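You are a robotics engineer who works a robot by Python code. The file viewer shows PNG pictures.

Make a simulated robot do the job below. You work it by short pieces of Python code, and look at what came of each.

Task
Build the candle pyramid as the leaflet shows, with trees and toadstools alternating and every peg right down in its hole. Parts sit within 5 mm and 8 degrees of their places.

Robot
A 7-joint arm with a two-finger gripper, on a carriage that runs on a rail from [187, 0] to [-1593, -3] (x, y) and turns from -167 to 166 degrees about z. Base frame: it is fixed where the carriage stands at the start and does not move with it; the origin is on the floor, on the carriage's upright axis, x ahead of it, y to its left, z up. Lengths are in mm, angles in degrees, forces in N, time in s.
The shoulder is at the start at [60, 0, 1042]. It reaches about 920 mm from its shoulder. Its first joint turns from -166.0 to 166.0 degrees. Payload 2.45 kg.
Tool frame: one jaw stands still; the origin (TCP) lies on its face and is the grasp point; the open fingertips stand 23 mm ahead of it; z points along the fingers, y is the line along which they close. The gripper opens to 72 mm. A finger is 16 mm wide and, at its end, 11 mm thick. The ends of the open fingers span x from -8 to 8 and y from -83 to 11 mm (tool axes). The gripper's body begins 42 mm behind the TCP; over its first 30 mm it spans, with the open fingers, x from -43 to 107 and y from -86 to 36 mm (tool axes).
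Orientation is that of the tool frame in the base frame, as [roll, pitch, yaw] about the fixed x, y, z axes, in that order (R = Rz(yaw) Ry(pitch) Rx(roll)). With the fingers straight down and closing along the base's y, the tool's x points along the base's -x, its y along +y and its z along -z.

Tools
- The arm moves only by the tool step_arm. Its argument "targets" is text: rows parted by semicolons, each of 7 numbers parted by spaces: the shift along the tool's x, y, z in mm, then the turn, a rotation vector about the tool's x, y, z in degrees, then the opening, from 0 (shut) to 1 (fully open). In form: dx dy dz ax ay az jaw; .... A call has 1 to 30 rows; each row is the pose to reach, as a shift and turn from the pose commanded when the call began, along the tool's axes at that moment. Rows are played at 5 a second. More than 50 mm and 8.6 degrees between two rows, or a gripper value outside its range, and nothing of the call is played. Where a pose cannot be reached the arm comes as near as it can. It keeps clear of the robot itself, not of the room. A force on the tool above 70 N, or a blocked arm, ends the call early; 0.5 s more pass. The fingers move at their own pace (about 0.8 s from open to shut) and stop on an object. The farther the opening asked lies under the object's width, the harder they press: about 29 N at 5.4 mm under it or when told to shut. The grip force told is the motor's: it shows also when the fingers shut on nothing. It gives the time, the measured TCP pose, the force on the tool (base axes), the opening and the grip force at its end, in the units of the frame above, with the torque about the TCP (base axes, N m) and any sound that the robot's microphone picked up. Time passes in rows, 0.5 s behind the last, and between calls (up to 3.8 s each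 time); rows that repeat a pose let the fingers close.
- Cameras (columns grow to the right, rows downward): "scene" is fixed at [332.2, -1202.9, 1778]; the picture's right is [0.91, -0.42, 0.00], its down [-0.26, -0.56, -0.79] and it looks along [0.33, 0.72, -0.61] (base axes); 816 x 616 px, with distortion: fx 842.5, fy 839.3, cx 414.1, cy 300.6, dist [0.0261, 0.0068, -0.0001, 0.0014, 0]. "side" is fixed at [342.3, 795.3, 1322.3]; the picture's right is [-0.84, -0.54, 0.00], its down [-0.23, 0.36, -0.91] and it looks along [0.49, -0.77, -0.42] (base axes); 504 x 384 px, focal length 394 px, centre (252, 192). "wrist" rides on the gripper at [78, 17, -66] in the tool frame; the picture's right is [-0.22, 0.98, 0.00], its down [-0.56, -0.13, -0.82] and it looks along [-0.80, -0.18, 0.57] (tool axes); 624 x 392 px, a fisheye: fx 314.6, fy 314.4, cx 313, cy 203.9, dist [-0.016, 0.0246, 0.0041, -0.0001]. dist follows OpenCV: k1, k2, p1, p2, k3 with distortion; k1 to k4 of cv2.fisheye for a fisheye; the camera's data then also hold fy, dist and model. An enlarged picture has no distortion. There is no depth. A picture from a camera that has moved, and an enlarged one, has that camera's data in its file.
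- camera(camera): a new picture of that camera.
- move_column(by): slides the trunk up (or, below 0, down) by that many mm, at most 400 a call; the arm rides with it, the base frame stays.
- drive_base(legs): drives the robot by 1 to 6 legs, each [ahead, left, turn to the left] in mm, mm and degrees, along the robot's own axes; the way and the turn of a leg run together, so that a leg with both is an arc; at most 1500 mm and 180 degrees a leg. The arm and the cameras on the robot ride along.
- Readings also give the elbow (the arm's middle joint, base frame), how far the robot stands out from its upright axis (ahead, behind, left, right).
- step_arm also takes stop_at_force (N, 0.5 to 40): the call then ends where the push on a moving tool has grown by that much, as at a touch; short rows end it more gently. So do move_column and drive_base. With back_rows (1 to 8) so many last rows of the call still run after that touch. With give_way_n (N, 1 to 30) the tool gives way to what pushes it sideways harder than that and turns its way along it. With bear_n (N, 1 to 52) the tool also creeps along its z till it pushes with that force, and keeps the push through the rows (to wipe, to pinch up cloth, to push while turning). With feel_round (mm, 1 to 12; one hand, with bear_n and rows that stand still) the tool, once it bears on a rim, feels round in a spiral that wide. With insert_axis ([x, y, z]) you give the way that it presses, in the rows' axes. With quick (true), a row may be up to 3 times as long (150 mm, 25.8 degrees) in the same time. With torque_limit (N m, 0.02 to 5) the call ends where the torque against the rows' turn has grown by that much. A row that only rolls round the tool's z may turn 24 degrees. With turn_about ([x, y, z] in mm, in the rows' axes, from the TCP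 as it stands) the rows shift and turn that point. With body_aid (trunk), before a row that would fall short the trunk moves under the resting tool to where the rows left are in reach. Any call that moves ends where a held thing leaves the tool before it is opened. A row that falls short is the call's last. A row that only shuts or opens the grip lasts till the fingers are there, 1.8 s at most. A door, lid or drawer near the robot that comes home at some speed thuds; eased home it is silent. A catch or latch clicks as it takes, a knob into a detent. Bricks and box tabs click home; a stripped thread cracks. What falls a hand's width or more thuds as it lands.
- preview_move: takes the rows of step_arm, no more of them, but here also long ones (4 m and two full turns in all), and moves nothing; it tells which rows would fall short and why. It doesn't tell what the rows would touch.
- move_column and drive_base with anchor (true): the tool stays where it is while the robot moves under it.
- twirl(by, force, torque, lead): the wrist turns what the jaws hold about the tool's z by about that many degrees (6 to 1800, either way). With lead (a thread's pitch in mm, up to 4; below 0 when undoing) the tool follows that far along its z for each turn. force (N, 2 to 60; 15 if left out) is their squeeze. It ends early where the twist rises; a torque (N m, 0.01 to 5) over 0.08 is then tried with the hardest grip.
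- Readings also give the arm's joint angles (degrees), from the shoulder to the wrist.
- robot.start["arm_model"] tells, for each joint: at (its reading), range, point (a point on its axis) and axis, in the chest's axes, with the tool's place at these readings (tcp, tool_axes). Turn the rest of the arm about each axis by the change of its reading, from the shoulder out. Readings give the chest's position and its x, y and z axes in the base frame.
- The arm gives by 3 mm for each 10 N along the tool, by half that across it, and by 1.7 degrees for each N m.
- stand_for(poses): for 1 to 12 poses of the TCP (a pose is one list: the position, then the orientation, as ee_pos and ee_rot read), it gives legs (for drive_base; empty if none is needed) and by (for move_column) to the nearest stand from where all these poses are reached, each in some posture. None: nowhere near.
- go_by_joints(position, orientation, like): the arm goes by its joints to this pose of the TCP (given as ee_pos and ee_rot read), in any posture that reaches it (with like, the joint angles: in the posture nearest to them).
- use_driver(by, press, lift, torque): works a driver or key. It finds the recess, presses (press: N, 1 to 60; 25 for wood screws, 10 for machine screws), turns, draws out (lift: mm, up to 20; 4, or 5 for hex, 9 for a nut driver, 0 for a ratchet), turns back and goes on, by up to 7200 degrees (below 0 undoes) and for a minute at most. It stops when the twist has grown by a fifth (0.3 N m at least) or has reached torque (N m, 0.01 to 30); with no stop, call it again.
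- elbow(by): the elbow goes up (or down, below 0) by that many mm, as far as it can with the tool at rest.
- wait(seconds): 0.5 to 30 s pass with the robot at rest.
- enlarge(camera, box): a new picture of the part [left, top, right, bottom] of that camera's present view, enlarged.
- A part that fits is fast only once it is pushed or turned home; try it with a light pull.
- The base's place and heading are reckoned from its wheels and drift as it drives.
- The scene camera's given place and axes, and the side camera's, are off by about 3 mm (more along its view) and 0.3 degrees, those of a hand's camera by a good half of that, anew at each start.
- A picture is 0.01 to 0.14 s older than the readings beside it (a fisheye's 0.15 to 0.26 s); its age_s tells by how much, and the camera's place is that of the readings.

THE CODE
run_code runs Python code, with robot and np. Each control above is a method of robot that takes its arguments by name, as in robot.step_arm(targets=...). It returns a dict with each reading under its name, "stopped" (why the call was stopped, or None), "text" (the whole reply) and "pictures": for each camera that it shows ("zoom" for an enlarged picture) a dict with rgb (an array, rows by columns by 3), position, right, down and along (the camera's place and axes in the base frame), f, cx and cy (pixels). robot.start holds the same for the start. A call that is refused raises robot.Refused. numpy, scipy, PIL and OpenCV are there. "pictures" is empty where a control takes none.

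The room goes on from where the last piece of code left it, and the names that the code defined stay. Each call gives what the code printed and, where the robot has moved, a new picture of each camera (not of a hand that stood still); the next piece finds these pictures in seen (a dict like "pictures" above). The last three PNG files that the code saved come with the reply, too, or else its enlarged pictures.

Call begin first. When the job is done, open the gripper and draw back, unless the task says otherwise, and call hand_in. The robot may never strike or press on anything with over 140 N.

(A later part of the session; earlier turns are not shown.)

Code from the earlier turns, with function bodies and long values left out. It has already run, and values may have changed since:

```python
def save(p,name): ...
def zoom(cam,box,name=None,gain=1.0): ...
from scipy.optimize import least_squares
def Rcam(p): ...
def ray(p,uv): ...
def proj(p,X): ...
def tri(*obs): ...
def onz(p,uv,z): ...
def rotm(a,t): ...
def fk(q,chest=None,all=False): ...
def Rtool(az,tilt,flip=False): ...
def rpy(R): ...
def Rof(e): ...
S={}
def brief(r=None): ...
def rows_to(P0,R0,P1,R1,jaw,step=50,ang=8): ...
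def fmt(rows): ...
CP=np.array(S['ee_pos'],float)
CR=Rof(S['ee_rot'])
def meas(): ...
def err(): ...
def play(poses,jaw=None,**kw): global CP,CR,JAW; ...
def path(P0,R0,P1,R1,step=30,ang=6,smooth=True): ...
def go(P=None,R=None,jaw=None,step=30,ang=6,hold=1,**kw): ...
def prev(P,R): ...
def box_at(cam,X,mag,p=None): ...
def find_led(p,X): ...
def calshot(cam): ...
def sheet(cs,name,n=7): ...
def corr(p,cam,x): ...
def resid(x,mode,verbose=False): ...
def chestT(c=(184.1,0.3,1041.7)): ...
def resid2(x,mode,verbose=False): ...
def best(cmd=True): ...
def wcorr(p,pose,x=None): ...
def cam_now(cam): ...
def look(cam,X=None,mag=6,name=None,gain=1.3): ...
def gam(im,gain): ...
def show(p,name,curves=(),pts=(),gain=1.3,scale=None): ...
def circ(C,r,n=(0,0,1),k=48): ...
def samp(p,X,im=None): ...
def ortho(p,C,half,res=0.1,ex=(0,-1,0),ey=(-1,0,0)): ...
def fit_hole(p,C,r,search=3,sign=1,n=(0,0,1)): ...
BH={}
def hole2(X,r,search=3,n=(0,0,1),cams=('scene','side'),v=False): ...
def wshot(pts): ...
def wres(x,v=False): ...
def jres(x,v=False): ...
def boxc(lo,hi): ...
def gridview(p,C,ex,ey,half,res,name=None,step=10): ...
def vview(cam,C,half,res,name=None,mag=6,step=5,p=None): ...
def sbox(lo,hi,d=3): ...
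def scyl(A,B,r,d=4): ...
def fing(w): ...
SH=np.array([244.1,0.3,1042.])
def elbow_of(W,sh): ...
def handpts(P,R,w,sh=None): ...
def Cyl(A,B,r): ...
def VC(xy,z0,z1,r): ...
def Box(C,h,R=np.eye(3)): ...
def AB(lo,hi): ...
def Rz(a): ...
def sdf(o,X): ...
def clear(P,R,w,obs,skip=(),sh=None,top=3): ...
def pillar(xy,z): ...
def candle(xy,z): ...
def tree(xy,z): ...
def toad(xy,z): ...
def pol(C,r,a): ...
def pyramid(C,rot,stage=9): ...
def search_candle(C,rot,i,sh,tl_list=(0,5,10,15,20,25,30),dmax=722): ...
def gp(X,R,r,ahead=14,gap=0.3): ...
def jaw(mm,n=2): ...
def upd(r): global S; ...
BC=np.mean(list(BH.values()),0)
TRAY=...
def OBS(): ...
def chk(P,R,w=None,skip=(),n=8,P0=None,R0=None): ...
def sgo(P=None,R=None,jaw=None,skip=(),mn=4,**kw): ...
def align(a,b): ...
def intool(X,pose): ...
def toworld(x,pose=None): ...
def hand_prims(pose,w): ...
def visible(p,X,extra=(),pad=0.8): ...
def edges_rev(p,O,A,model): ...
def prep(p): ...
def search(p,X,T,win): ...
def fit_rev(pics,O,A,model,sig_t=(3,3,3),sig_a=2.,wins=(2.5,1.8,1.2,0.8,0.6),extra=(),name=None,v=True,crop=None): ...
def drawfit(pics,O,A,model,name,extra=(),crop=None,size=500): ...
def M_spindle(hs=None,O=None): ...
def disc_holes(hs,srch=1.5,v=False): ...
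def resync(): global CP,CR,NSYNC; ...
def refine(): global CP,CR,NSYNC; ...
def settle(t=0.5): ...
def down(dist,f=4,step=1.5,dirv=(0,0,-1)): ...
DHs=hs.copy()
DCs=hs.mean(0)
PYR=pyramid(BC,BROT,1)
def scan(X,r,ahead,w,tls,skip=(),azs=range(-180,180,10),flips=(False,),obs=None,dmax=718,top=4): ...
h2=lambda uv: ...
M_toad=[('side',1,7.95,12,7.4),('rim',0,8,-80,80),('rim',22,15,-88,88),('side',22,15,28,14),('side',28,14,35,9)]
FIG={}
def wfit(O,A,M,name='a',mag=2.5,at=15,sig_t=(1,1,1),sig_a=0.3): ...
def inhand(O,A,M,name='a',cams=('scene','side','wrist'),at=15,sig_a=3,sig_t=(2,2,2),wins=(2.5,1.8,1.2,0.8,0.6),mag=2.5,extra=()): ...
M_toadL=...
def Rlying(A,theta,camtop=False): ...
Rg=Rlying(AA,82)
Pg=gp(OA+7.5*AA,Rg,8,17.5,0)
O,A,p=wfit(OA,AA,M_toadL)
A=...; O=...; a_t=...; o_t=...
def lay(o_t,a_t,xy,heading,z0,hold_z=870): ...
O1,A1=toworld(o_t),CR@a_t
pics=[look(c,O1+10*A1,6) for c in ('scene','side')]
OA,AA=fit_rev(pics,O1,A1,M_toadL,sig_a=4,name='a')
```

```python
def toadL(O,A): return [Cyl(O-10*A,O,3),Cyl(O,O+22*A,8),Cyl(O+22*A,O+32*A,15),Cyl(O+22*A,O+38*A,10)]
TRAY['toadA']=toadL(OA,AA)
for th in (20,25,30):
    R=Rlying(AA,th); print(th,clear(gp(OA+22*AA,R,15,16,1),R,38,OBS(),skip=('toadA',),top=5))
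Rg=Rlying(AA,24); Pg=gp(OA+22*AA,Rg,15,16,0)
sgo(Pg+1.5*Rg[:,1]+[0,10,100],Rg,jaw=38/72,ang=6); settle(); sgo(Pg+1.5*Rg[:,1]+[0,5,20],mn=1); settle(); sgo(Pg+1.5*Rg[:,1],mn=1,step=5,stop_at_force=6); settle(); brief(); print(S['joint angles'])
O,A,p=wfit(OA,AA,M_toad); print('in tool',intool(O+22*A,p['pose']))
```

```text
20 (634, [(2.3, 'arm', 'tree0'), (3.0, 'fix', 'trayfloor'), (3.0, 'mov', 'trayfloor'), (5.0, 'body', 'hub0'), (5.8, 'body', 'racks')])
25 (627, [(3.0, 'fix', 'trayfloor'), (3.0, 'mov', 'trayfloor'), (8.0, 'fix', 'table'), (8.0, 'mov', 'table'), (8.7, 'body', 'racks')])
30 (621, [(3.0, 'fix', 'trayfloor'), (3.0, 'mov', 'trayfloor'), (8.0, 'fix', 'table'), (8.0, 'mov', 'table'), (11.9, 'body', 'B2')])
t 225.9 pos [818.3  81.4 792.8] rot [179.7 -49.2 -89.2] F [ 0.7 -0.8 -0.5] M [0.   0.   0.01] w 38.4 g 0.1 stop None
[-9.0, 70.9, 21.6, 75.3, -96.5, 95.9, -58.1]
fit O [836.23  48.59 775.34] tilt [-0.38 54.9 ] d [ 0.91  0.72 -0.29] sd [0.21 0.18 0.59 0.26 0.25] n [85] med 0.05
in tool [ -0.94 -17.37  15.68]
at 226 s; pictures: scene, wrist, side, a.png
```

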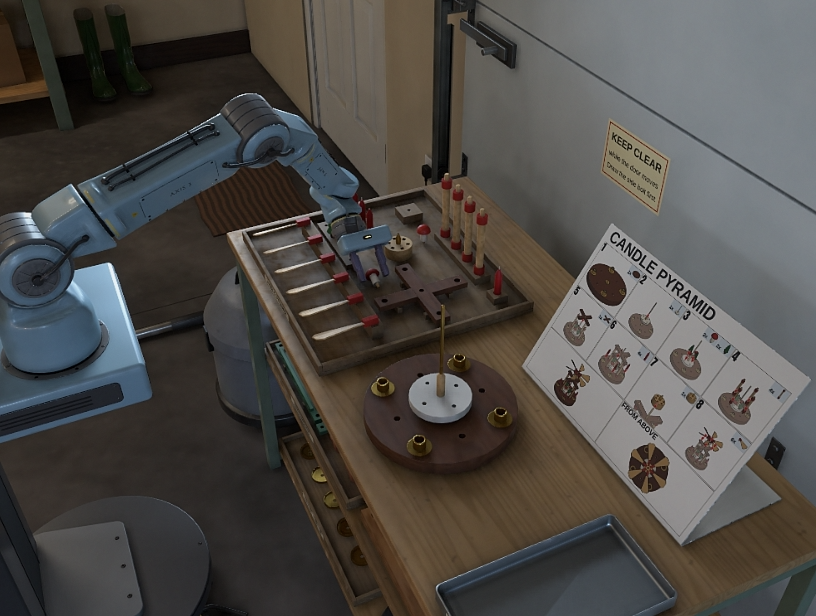

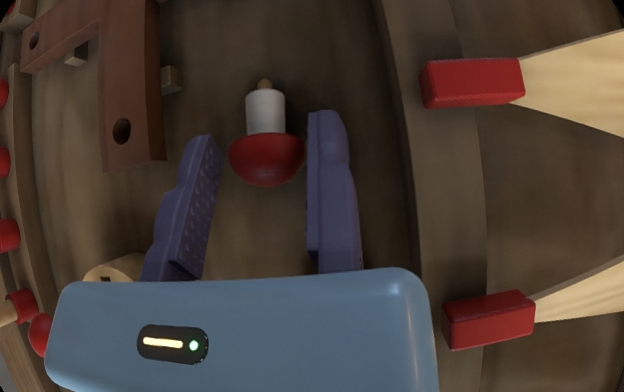

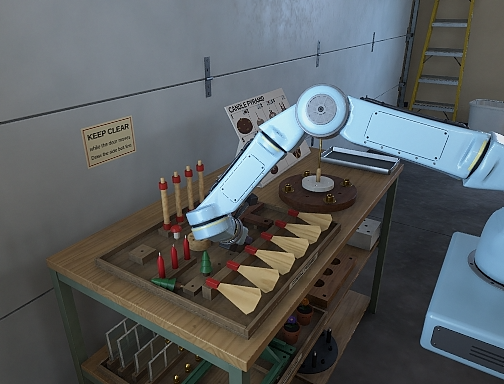

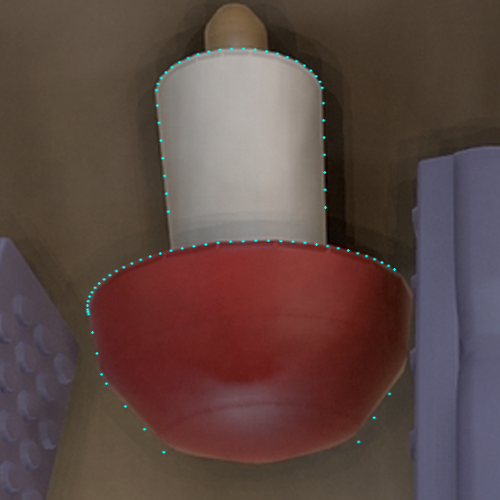

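```python
go(CP-2.0*CR[:,1]); settle(); jaw(26,3); brief()
O,A,p=wfit(OA,AA,M_toad,sig_a=3); print('in tool',intool(O+22*A,p['pose']),p['pose'][1].T@A)
if S['grip_force']>5:
    del TRAY['toadA']; pose0=p['pose']; o_t=intool(O,pose0); a_t=pose0[1].T@A
    go(CP+[0,0,8],step=4); go(CP+[0,-20,70],step=15); settle(); brief()
    O,A,o_t,a_t=inhand(toworld(o_t),CR@a_t,M_toad,at=10,name='b'); print(o_t,a_t)
```

```text
t 228.1 pos [820.4  81.4 793.1] rot [179.7 -49.2 -89.2] F [ 0.7 -0.3 -0.1] M [0.03 0.03 0.02] w 28.0 g 10.8 stop None
fit O [835.52  48.41 775.35] tilt [-0.6  55.04] d [ 0.19  0.54 -0.28] sd [0.23 0.3  0.71 0.61 0.51] n [71] med 0.04
in tool [ -0.95 -14.58  15.99] [-0.42  0.   -0.91]
t 231.5 pos [820.8  61.1 869.1] rot [179.7 -49.2 -89.2] F [-0.1 -0.6 -0.4] M [ 0.01 -0.04  0.  ] w 28.0 g 10.2 stop None
fit O [835.42  29.08 853.2 ] tilt [-0.84 54.91] d [-0.23  0.32  0.77] sd [0.12 0.13 0.17 0.49 0.4 ] n [75, 9, 72] med 0.09
[  8.6  -14.4   35.24] [-0.41  0.01 -0.91]
at 232 s; pictures: scene, wrist, side, a.png, b.png
```

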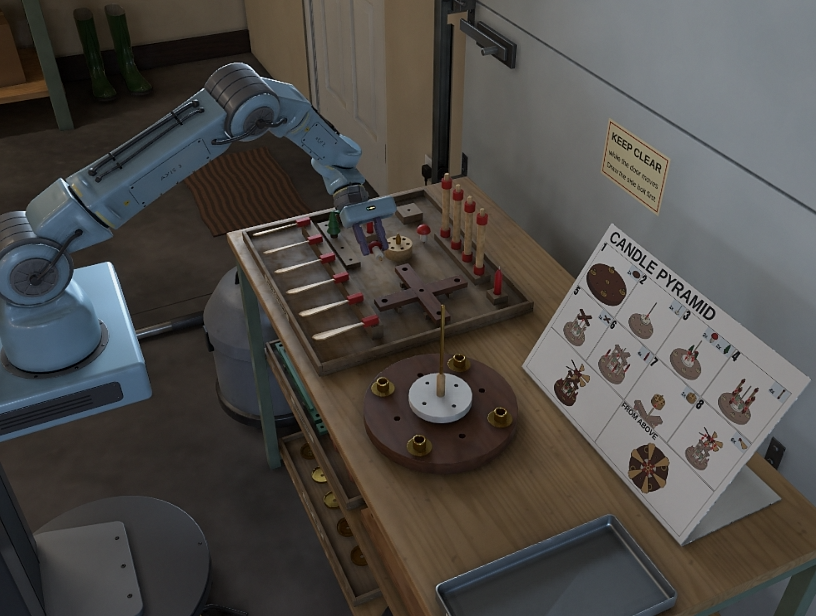

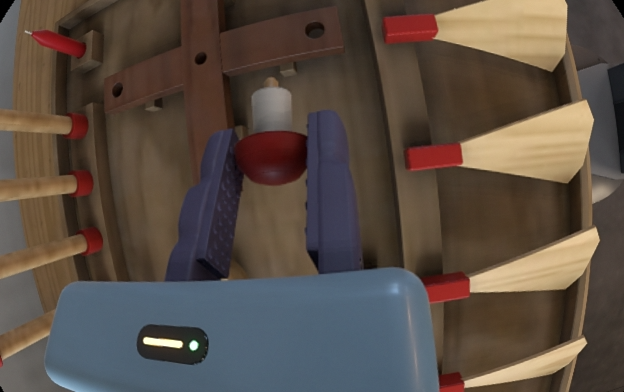

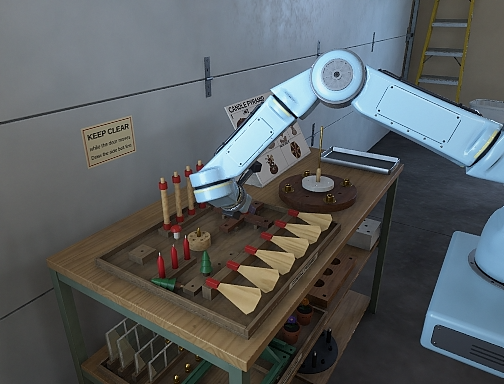

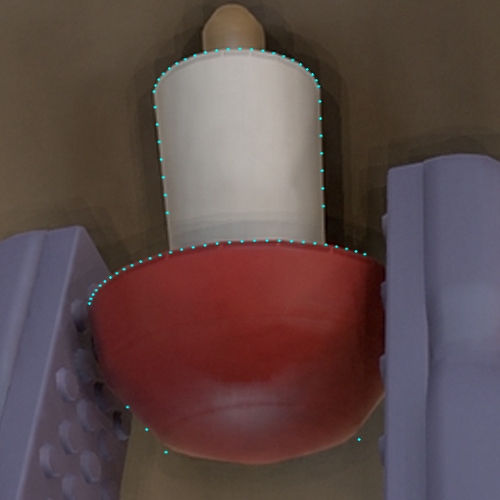

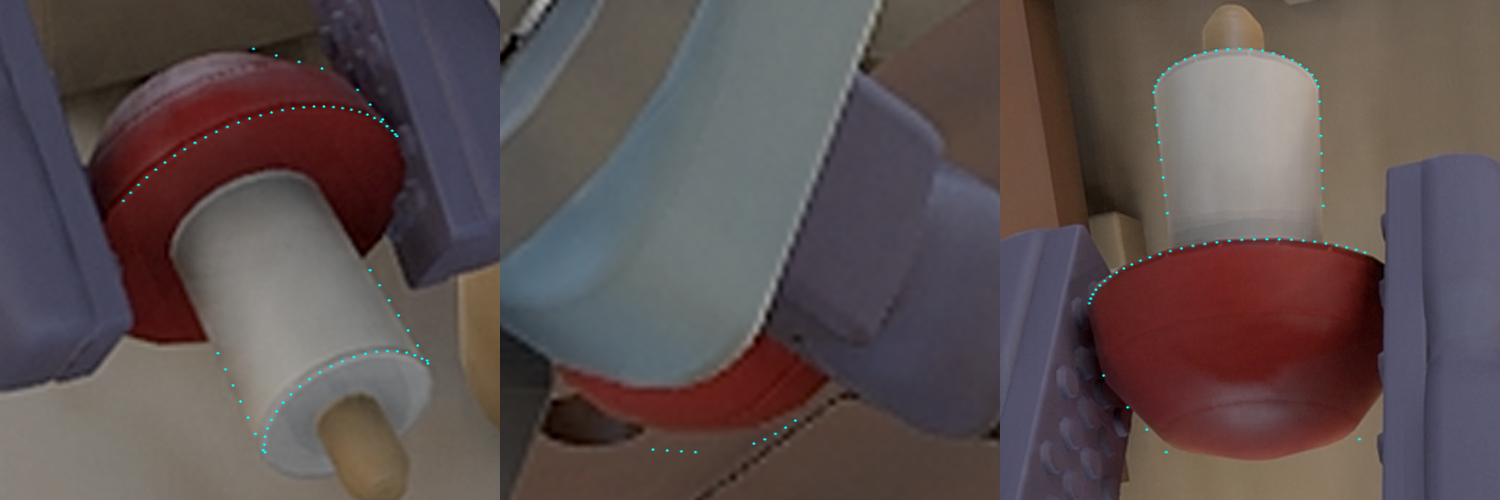

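```python
def Rup(a_t,az,flip=False):
    th=np.degrees(np.arctan2(abs(a_t[0]),-a_t[2])); R0=Rtool(az,th,flip); return align(R0@a_t,[0,0,1])@R0
def check_base(v=True):
    global BC
    p=look('scene',BC,4); ds=[]
    for k,X in BH.items():
        C,r,s=fit_hole(p,X,5.25,2)
        if s>0.7: ds.append(C-X)
    if v: print('base shift',np.array(ds)[:,:2].mean(0) if ds else None,len(ds))
    return ds
sgo((800,-60,930),Rup(a_t,10),ang=7); settle()
O,A,o_t,a_t=inhand(toworld(o_t),CR@a_t,M_toad+[('side',-7,3,-5,3)],at=10,name='a'); print(o_t,a_t)
check_base(); DHs,raw,wt=disc_holes(DHs); print(DHs,raw-DHs)
H=DHs[3]; R=Rup(a_t,98); P=H+[0,0,13]-R@o_t
print(clear(P,R,30,OBS()),clear(P-[0,0,13],R,36,OBS()))
out=np.r_[pol([0,0],1,283),0]
sgo((680,-200,980),Rup(a_t,20)); sgo((680,-400,960),Rup(a_t,50)); sgo(P+30*out+[0,0,40],R); settle(); sgo(P,step=10); settle(); brief(); print(S['joint angles'])
```

```text
fit O [808.71 -72.15 894.19] tilt [-0.21  0.27] d [ 0.55  0.   -1.05] sd [0.12 0.11 0.11 0.37 0.36] n [48, 67, 79] med 0.12
[  8.53 -14.5   36.42] [-0.4   0.01 -0.91]
base shift [0.04 0.19] 4
[[ 826.02 -311.66  811.17]
 [ 785.19 -286.27  811.17]
 [ 759.8  -327.1   811.17]
 [ 800.63 -352.49  811.17]] [[-0.    0.1  -0.01]
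 [-0.07 -0.04  0.03]
 [ 0.07 -0.06 -0.02]
 [-0.45 -0.32  0.16]]
(705, [(18.2, 'body', 'spindle'), (19.3, 'fix', 'spindle'), (22.8, 'fix', 'spindle')]) (706, [(11.9, 'mov', 'spindle'), (12.5, 'fix', 'spindle'), (18.2, 'body', 'spindle')])
t 245.5 pos [ 787.2 -361.6  860.9] rot [179.1  23.8 -82.6] F [-0.2 -0.3 -0.2] M [-0.02 -0.01  0.  ] w 28.0 g 10.0 stop None
[55.1, 81.3, 60.5, 44.5, -74.6, 106.1, -150.4]
at 246 s; pictures: scene, wrist, side, a.png
```

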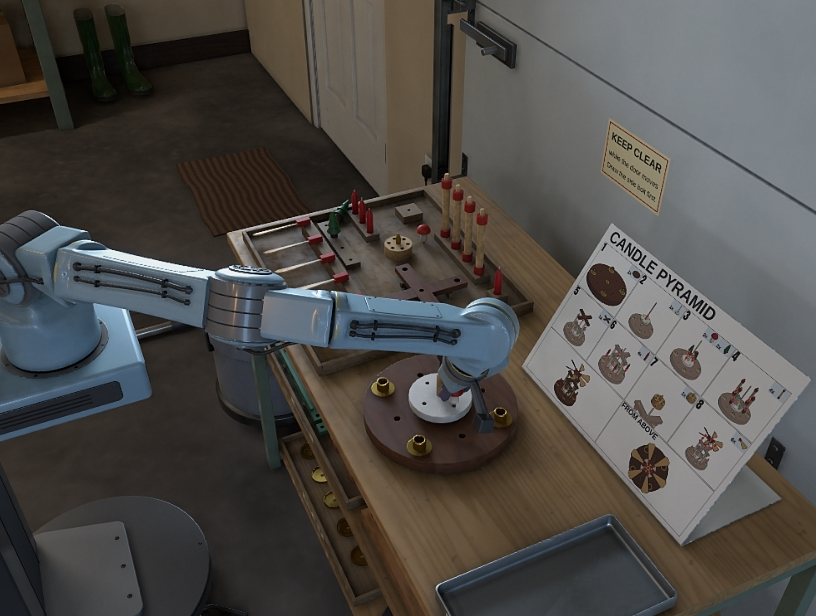

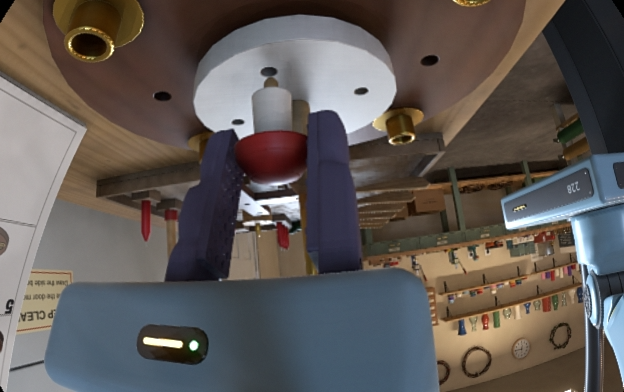

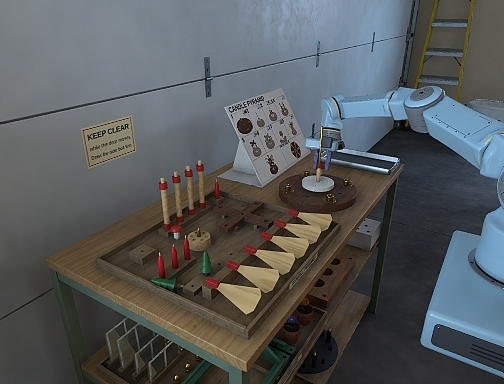

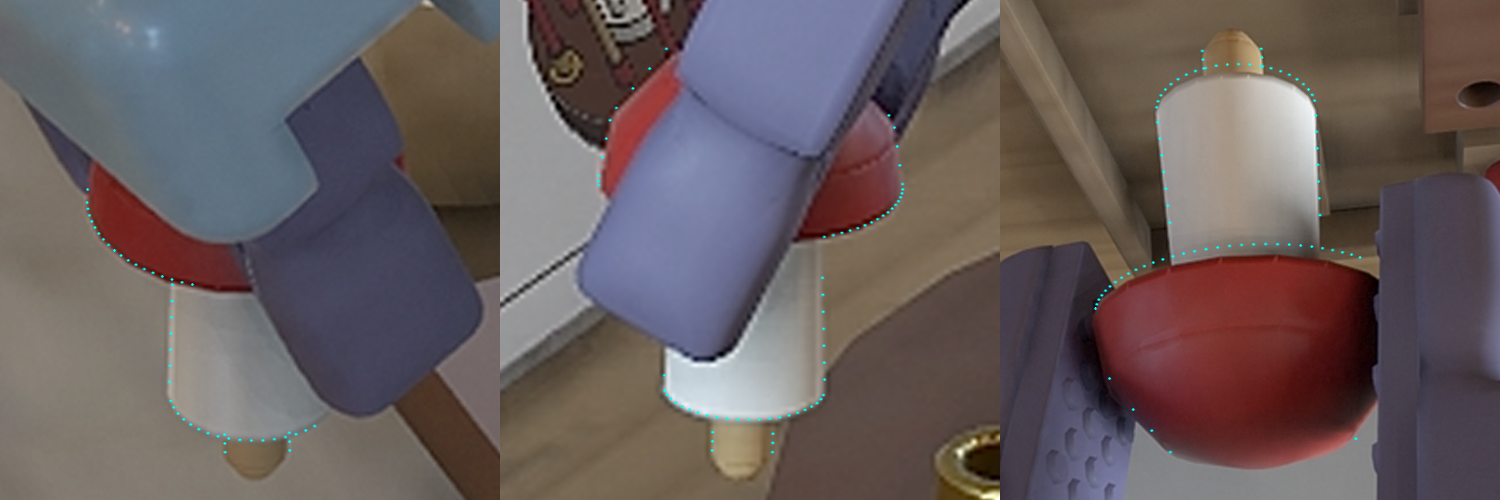

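```python
def wrist_fix(marks,v=True,mag=4):
    """shift of the hand (true - believed) from known holes seen by the wrist camera"""
    obs=[]; cn=cam_now('wrist')
    for X,r in marks:
        uv=proj(cn,X)
        if not(25<uv[0]<600 and 20<uv[1]<370): continue
        p=look('wrist',X,mag)
        if not visible(p,circ(X,r,k=8)).all(): continue
        C,rr,s=fit_hole(p,X,r,3)
        if s>0.4: obs.append((p,proj(p,C),X))
    def res(d): return np.concatenate([(proj(p,X-d)-uv)*np.linalg.norm(X-p['position'])/np.hypot(p['f'],np.hypot(*(uv-[p['cx'],p['cy']])))/0.15 for p,uv,X in obs]+[d/0.7])
    s=least_squares(res,np.zeros(3),loss='soft_l1')
    if v: print('hand shift',s.x,'marks',len(obs),'res',s.fun[:-3]*0.15)
    return s.x
def locate(o_t,a_t,M,marks=None,cams=('scene','side','wrist'),at=10,name='a',extra=(),mag=2.5,sig_a=1.,sig_t=(1,1,1),wins=(1.8,1.2,0.8,0.6)):
    d=wrist_fix(marks) if marks else np.zeros(3); P,R=best(); O=P+d+R@o_t; A=R@a_t
    pics=[look(c,O+at*A,6 if c!='wrist' else mag) for c in cams]
    for p in pics:
        if p['cam']=='wrist': p['position']=p['position']+d
    O,A=fit_rev(pics,O,A,M,sig_t=sig_t,sig_a=sig_a,name=name,wins=wins,extra=extra); return O,A,pics
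print(S['elbow'])
marks=[(h,3.4) for h in DHs]+[(h,5.25) for h in BH.values()]
O,A,pics=locate(o_t,a_t,M_toad+[('side',-7,3,-5,3)],marks,extra=PYR['spindle'][1:]); print('tip - hole',O-10*A-H)
show(pics[2],'b',[circ(H,3.4),circ(O-10*A,1.5)])
```

```text
[504.4, -310.0, 1085.1]
hand shift [-0.23 -0.19  0.19] marks 4 res [-0.04  0.05  0.06 -0.18 -0.04 -0.07  0.03  0.32]
fit O [ 800.   -353.38  825.39] tilt [0.32 0.16] d [-0.01 -0.58  1.13] sd [0.09 0.18 0.09 0.32 0.28] n [57, 35, 80] med 0.07
tip - hole [-0.69 -0.92  4.22]
at 246 s; pictures: a.png, b.png
```

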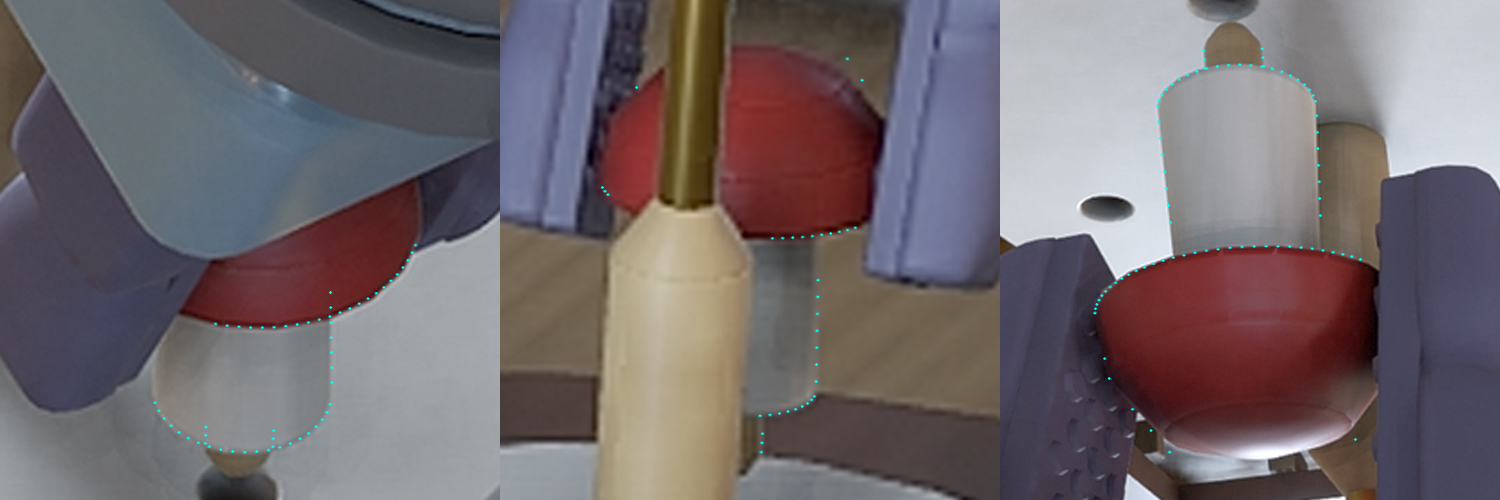

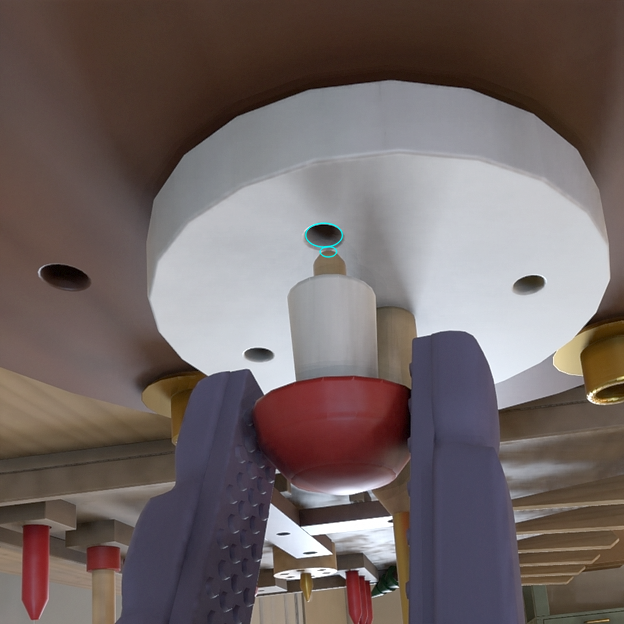

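```python
e=O-10*A-H; Ob=O.copy(); Pb=CP.copy()
go(CP+[-e[0],-e[1],-2]); settle()
r=down(14.5,2.5,step=1); 
def refit(O,A,M,cams=('scene','side'),at=10,name='a',extra=(),sig_a=1.5,sig_t=(1.5,1.5,2),wins=(2.2,1.5,1,0.6),mag=6):
    pics=[look(c,np.array(O)+at*np.array(A),mag if c!='wrist' else 2.5) for c in cams]
    return fit_rev(pics,O,A,M,sig_t=sig_t,sig_a=sig_a,name=name,wins=wins,extra=extra)
O,A=refit(Ob+CP-Pb,A,M_toad,cams=('scene','side','wrist'),extra=PYR['spindle'][1:]); print(O-H)
```

```text
>> stopped in row 15: the force on the tool changed by as much as was asked; the commanded pose now lies on the row's line, as far along as the tool got
went 11.35 F [0.5, 0.8, 0.8] stop stopped in row 15: the force on the tool changed by as much as was asked; the commanded pose now lies on the row's line, as far along as the tool got
fit O [ 800.54 -353.14  811.81] tilt [-0.36  1.31] d [ 0.37 -1.13 -0.24] sd [0.13 0.21 0.11 0.44 0.36] n [53, 33, 76] med 0.12
[-0.09 -0.65  0.63]
at 250 s; pictures: scene, wrist, side, a.png
```

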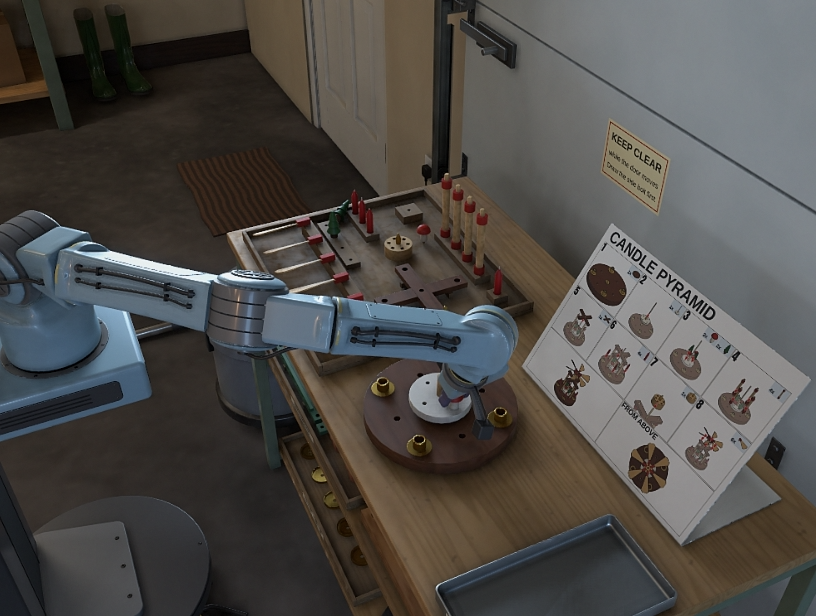

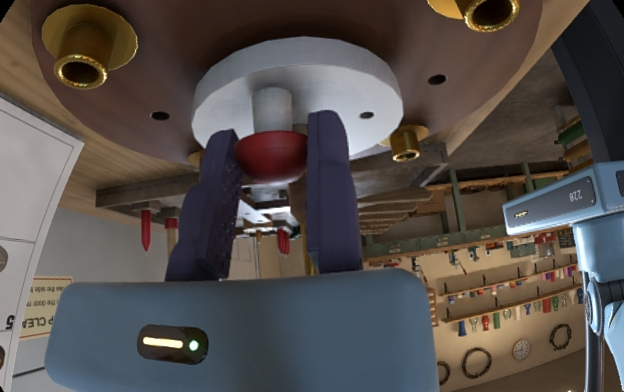

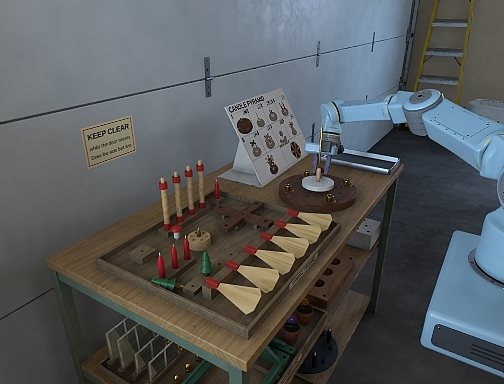

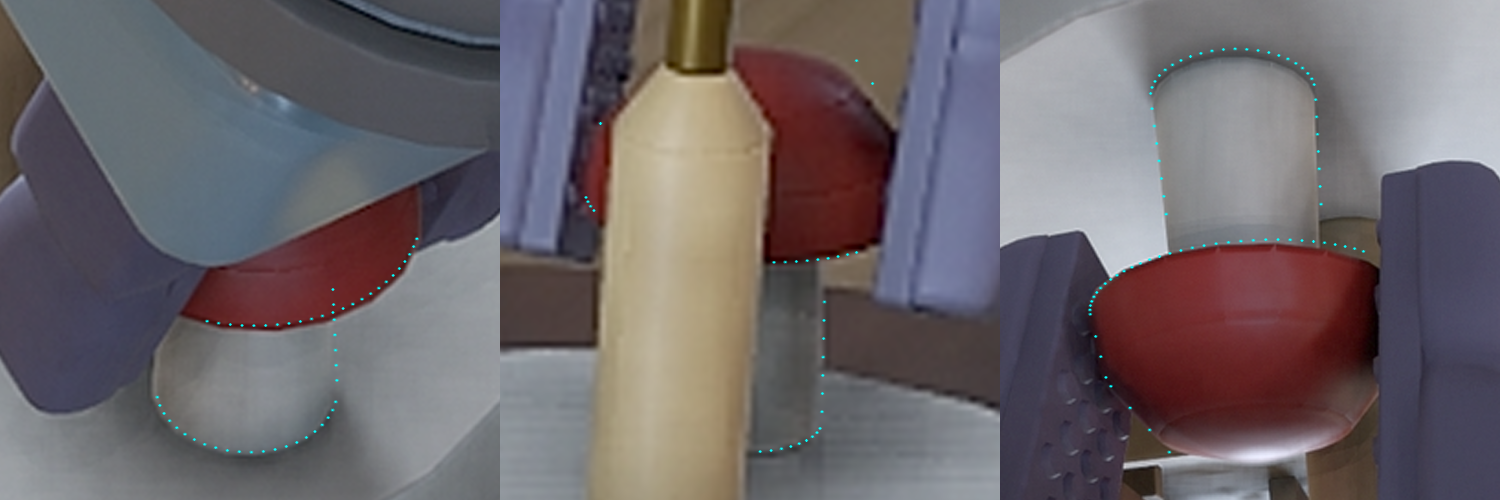

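```python
def release(w,back=40,up=0,dy=1.5):
    jaw(w,3); go(CP+dy*CR[:,1]); go(CP-back*CR[:,2]+[0,0,up],step=10)
release(36); PYR['figA']=toad(H,811.2)
sgo(CP+30*out+[0,0,30]); sgo((680,-400,980),Rtool(50,20)); sgo((640,-200,1040),Rtool(0,20)); settle(); print(S['joint angles'],S['elbow'])
r=upd(robot.elbow(by=150)); print(S['joint angles'],S['elbow'],err())
O,A=refit(H,[0,0,1],M_toad,extra=PYR['spindle'][1:]); print(O-H)
def disc_now(free,v=True):
    """centre, turn and holes of the disc from its free holes"""
    global DHs,DCs
    ps=[look('scene',DCs,6),look('side',DCs,6)]; ex=[o for k,v_ in PYR.items() if k.startswith(('fig','pil')) for o in v_]+PYR['spindle'][1:]; a0=np.degrees(np.arctan2(*(DHs[0]-DCs)[1::-1])); da=[]
    for i in free:
        vis=[visible(p,circ(DHs[i]+[0,0,.3],3.4,k=8),ex,0.2).all() for p in ps]; f=[fit_hole(p,DHs[i],3.4,3) for p in ps]
        X=tri(*[(p,proj(p,q[0])) for p,q in zip(ps,f)])[0] if all(vis) else (f[0][0] if vis[0] else f[1][0])
        if v: print(i,vis,X-DHs[i],[round(float(q[2]),2) for q in f])
        if any(vis): DHs[i]=X
disc_now([0,1,2])
```

```text
Traceback (most recent call last):
  File "code54", line 5, in <module>
    sgo(CP+30*out+[0,0,30]); sgo((680,-400,980),Rtool(50,20)); sgo((640,-200,1040),Rtool(0,20)); settle(); print(S['joint angles'],S['elbow'])
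    ~~~^^^^^^^^^^^^^^^^^^^^
  File "code31", line 28, in sgo
    if worst[0]<mn or dm>730: raise Exception('path not clear %s %s'%(dm,worst))
                              ^^^^^^^^^^^^^^^^^^^^^^^^^^^^^^^^^^^^^^^^^^^^^^^^^^
Exception: path not clear 740 (20.9, 'fix', 'figA', np.float64(0.12))
at 253 s; pictures: scene, wrist, side
```

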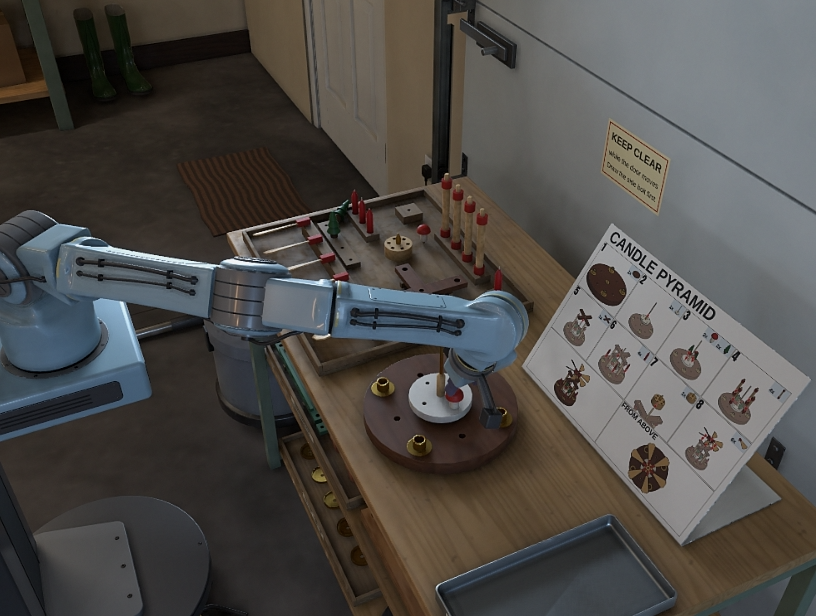

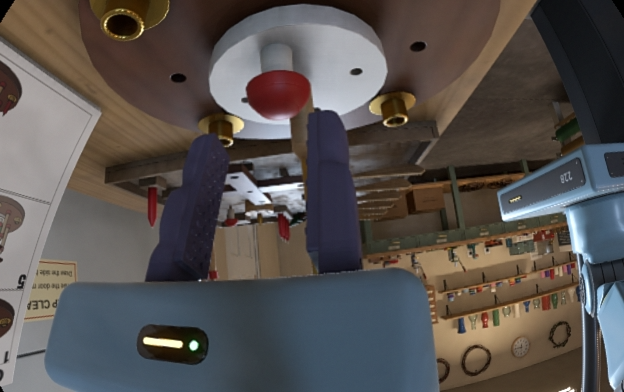

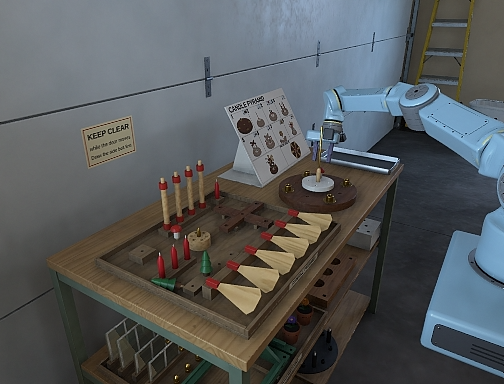

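```python
def shoulder():
    return np.array(S['chest position'])+60*np.array(S['chest axes'][0])
def swivel():
    P,R=meas(); W=P-181.6*R[:,2]; sh=shoulder(); u=(W-sh)/np.linalg.norm(W-sh); up=np.array([0,0,1.])-u[2]*u; up/=np.linalg.norm(up); e=np.array(S['elbow'])-sh
    return np.degrees(np.arctan2(e@np.cross(u,up),e@up))
def elbow_of(W,sh):
    d=np.linalg.norm(W-sh); u=(W-sh)/d; a=(407.7**2-326.4**2+d*d)/(2*d); h=np.sqrt(max(407.7**2-a*a,0)); up=np.array([0,0,1.])-u[2]*u; up/=np.linalg.norm(up)
    s=np.radians(SWV)
    return sh+a*u+h*(np.cos(s)*up+np.sin(s)*np.cross(u,up)),d
_upd0=upd
def upd(r):
    global SWV,SH
    _upd0(r); SWV=swivel(); SH=shoulder(); return r
SWV=swivel(); print(SWV)
sgo(CP+[-50,-15,25]); sgo((680,-400,980),Rtool(50,20)); sgo((640,-200,1040),Rtool(0,20)); settle(); print(S['joint angles'],S['elbow'],SWV)
r=upd(robot.elbow(by=150)); print(S['joint angles'],S['elbow'],err(),SWV)
O,A=refit(H,[0,0,1],M_toad,extra=PYR['spindle'][1:]); print(O-H)
def disc_now(free,v=True):
    global DHs,DCs
    ps=[look('scene',DCs,6),look('side',DCs,6)]; ex=[o for k,v_ in PYR.items() if k.startswith(('fig','pil')) for o in v_]+PYR['spindle'][1:]
    for i in free:
        vis=[visible(p,circ(DHs[i]+[0,0,.3],3.4,k=8),ex,0.2).all() for p in ps]; f=[fit_hole(p,DHs[i],3.4,3) for p in ps]
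        X=tri(*[(p,proj(p,q[0])) for p,q in zip(ps,f)])[0] if all(vis) else (f[0][0] if vis[0] else f[1][0])
        if v: print(i,vis,X-DHs[i],[round(float(q[2]),2) for q in f])
        if any(vis): DHs[i]=X
disc_now([0,1,2])
```

```text
56.215076305345136
[85.7, 33.5, 73.3, 122.6, -57.9, 40.6, 5.4] [298.1, -228.7, 1375.1] 35.08239907527686
  >> out of reach, approached as far as the arm can: row 1
[57.8, 17.3, 31.9, 122.6, -6.9, 28.7, -36.2] [345.3, -117.4, 1419.3] (array([-0.07, -0.11,  0.21]), array([-0.11, -0.04,  0.13])) 9.695137272882931
fit O [ 801.23 -351.97  811.59] tilt [-0.09 -0.33] d [0.6  0.52 0.41] sd [0.16 0.23 0.11 0.45 0.35] n [98, 56] med 0.12
[0.6  0.52 0.41]
0 [np.False_, np.True_] [0.1 0.  0. ] [0.83, 0.31]
1 [np.True_, np.True_] [0.1  0.   0.04] [1.18, 0.36]
2 [np.True_, np.True_] [0.04 0.13 0.02] [1.02, 0.32]
at 262 s; pictures: scene, wrist, side, a.png
```

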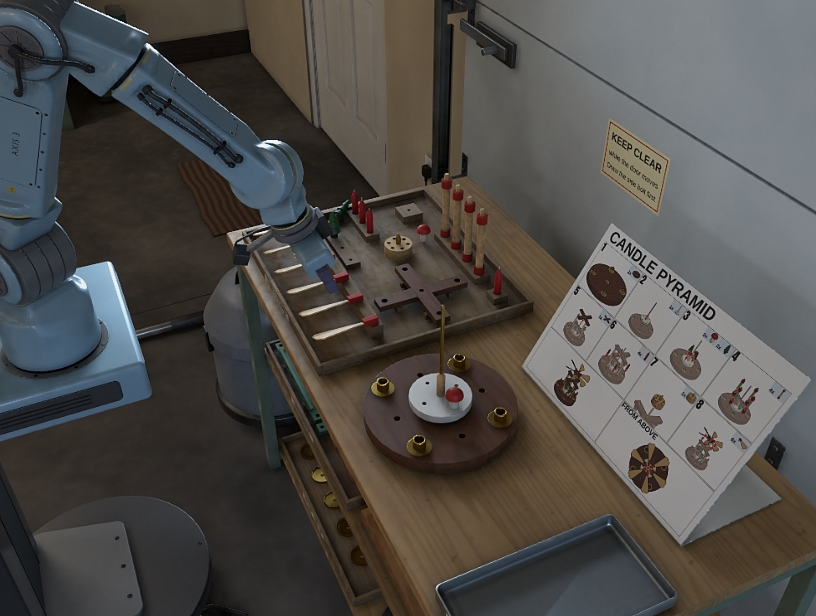

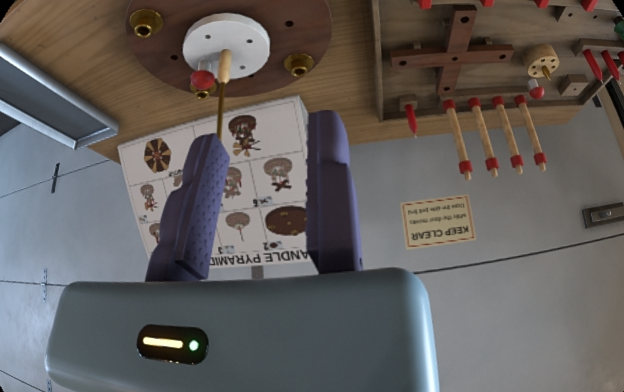

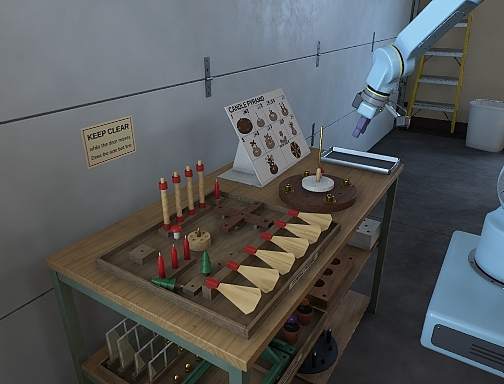

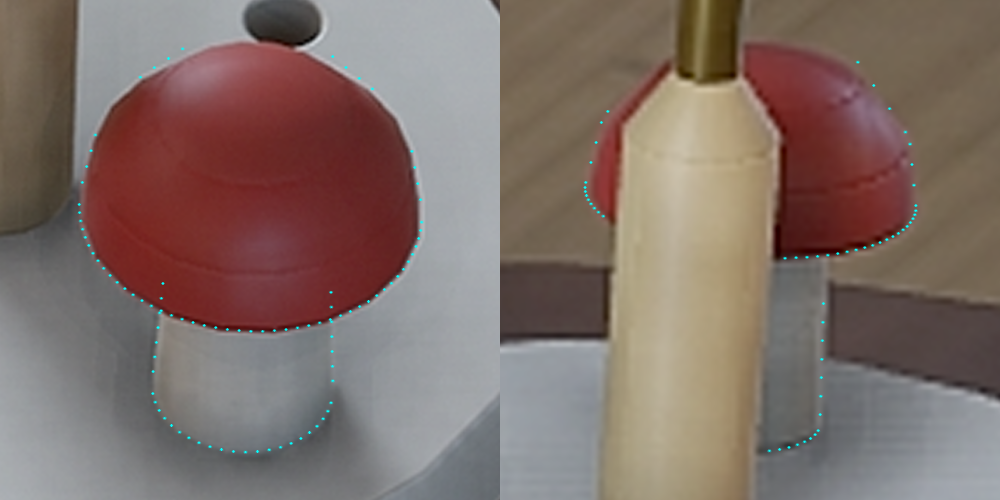

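```python
OB,AB_=refit(FIG['toadB'],[0,0,1],M_toad,sig_a=0.1)
Rg=Rtool(10,21); Pg=gp(OB+[0,0,22],Rg,15,14,0)
print(clear(Pg+2.5*Rg[:,1],Rg,40,OBS(),skip=('toadB',),top=5))
sgo((720,-60,1040),Rtool(0,20),jaw=40/72); sgo((900,150,980),Rg); settle(); sgo(Pg+3*Rg[:,1]-100*Rg[:,2]); settle(); sgo(Pg+3*Rg[:,1]-30*Rg[:,2],mn=2); settle()
O,A,p=wfit(OB,[0,0,1],M_toad); print('in tool',intool(O+22*A,p['pose']))
sgo(Pg+3*Rg[:,1],mn=2,step=6); settle()
O,A,p=wfit(OB,[0,0,1],M_toad); ct=intool(O+22*A,p['pose']); print('in tool',ct); print(S['joint angles'],SWV)
```

```text
fit O [986.84 149.66 777.48] tilt [0.01 0.01] d [-0.01  0.03  0.02] sd [0.09 0.09 0.07 0.1  0.1 ] n [98, 98] med 0.08
(691, [(15.1, 'mov', 'racks'), (17.1, 'body', 'P1'), (19.6, 'body', 'P1'), (19.7, 'mov', 'P1'), (20.0, 'fix', 'trayfloor')])
fit O [987.41 149.29 777.94] tilt [0.13 0.01] d [ 0.57 -0.37  0.46] sd [0.48 0.12 0.4  0.23 0.26] n [98] med 0.07
in tool [ -0.65 -19.07  44.05]
fit O [987.72 149.61 778.06] tilt [0.07 0.04] d [ 0.88 -0.05  0.58] sd [0.53 0.14 0.35 0.24 0.27] n [88] med 0.05
in tool [ -1.14 -18.11  13.72]
[-8.4, 72.6, 11.7, 52.0, -29.6, 41.7, 2.5] 10.766204247328588
at 274 s; pictures: scene, wrist, side, a.png
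```

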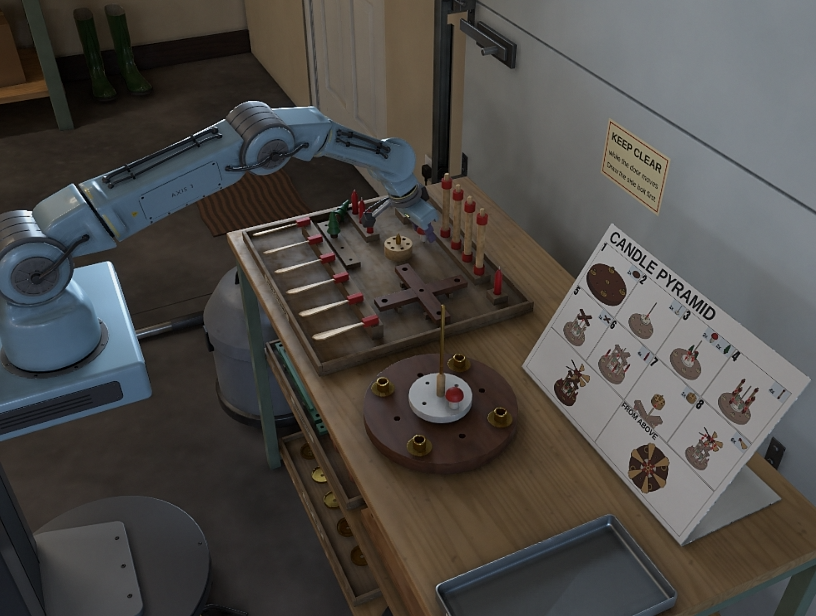

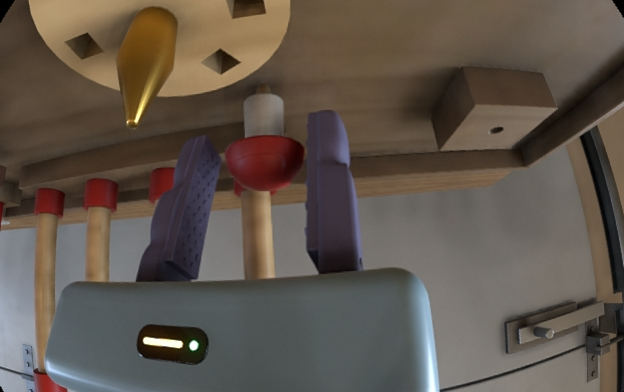

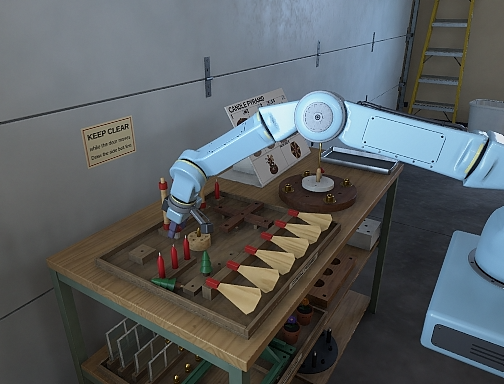

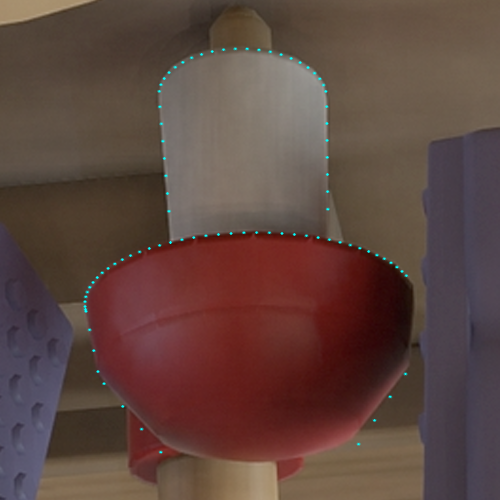

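```python
go(CP-1.6*CR[:,1]); settle()
O,A,p=wfit(OB,[0,0,1],M_toad); ct=intool(O+22*A,p['pose']); print('in tool',ct)
jaw(26,3); brief()
O,A,p=wfit(O+(-ct[1]-14.5)*CR[:,1]*0.7,[0,0,1],M_toad,sig_a=3); print('in tool',intool(O+22*A,p['pose']),p['pose'][1].T@A)
if S['grip_force']>5:
    del TRAY['toadB']; pose0=p['pose']; o_t=intool(O,pose0); a_t=pose0[1].T@A
    go(CP+[0,0,8],step=4); go(CP-90*CR[:,2],step=15); settle(); brief()
    O,A,o_t,a_t=inhand(toworld(o_t),CR@a_t,M_toad,at=10,name='b'); print(o_t,a_t)
```

```text
fit O [987.66 149.38 778.4 ] tilt [0.05 0.04] d [ 0.82 -0.28  0.92] sd [0.55 0.14 0.36 0.24 0.27] n [84] med 0.05
in tool [ -0.86 -16.74  13.57]
t 276.3 pos [979.  164.8 812.8] rot [ 179.6   21.  -170.1] F [-0.3  1.2  0.6] M [-0.02 -0.02 -0.01] w 28.4 g 15.4 stop None
fit O [987.58 151.2  778.63] tilt [0.29 0.23] d [0.19 0.27 0.23] sd [0.65 0.16 0.52 0.44 0.67] n [72] med 0.05
in tool [ -1.26 -14.88  13.48] [-0.36  0.01 -0.93]
t 279.9 pos [946.9 158.8 904.9] rot [ 179.6   21.  -170.2] F [-0.4  0.6  0. ] M [-0.01  0.01 -0.03] w 28.4 g 15.4 stop None
fit O [955.51 145.44 870.47] tilt [-0.27  1.05] d [-0.37  0.04 -0.42] sd [0.18 0.14 0.11 0.41 0.45] n [51, 55, 74] med 0.11
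[  7.23 -14.97  34.24] [-0.36  0.02 -0.93]
at 280 s; pictures: scene, wrist, side, a.png, b.png
```

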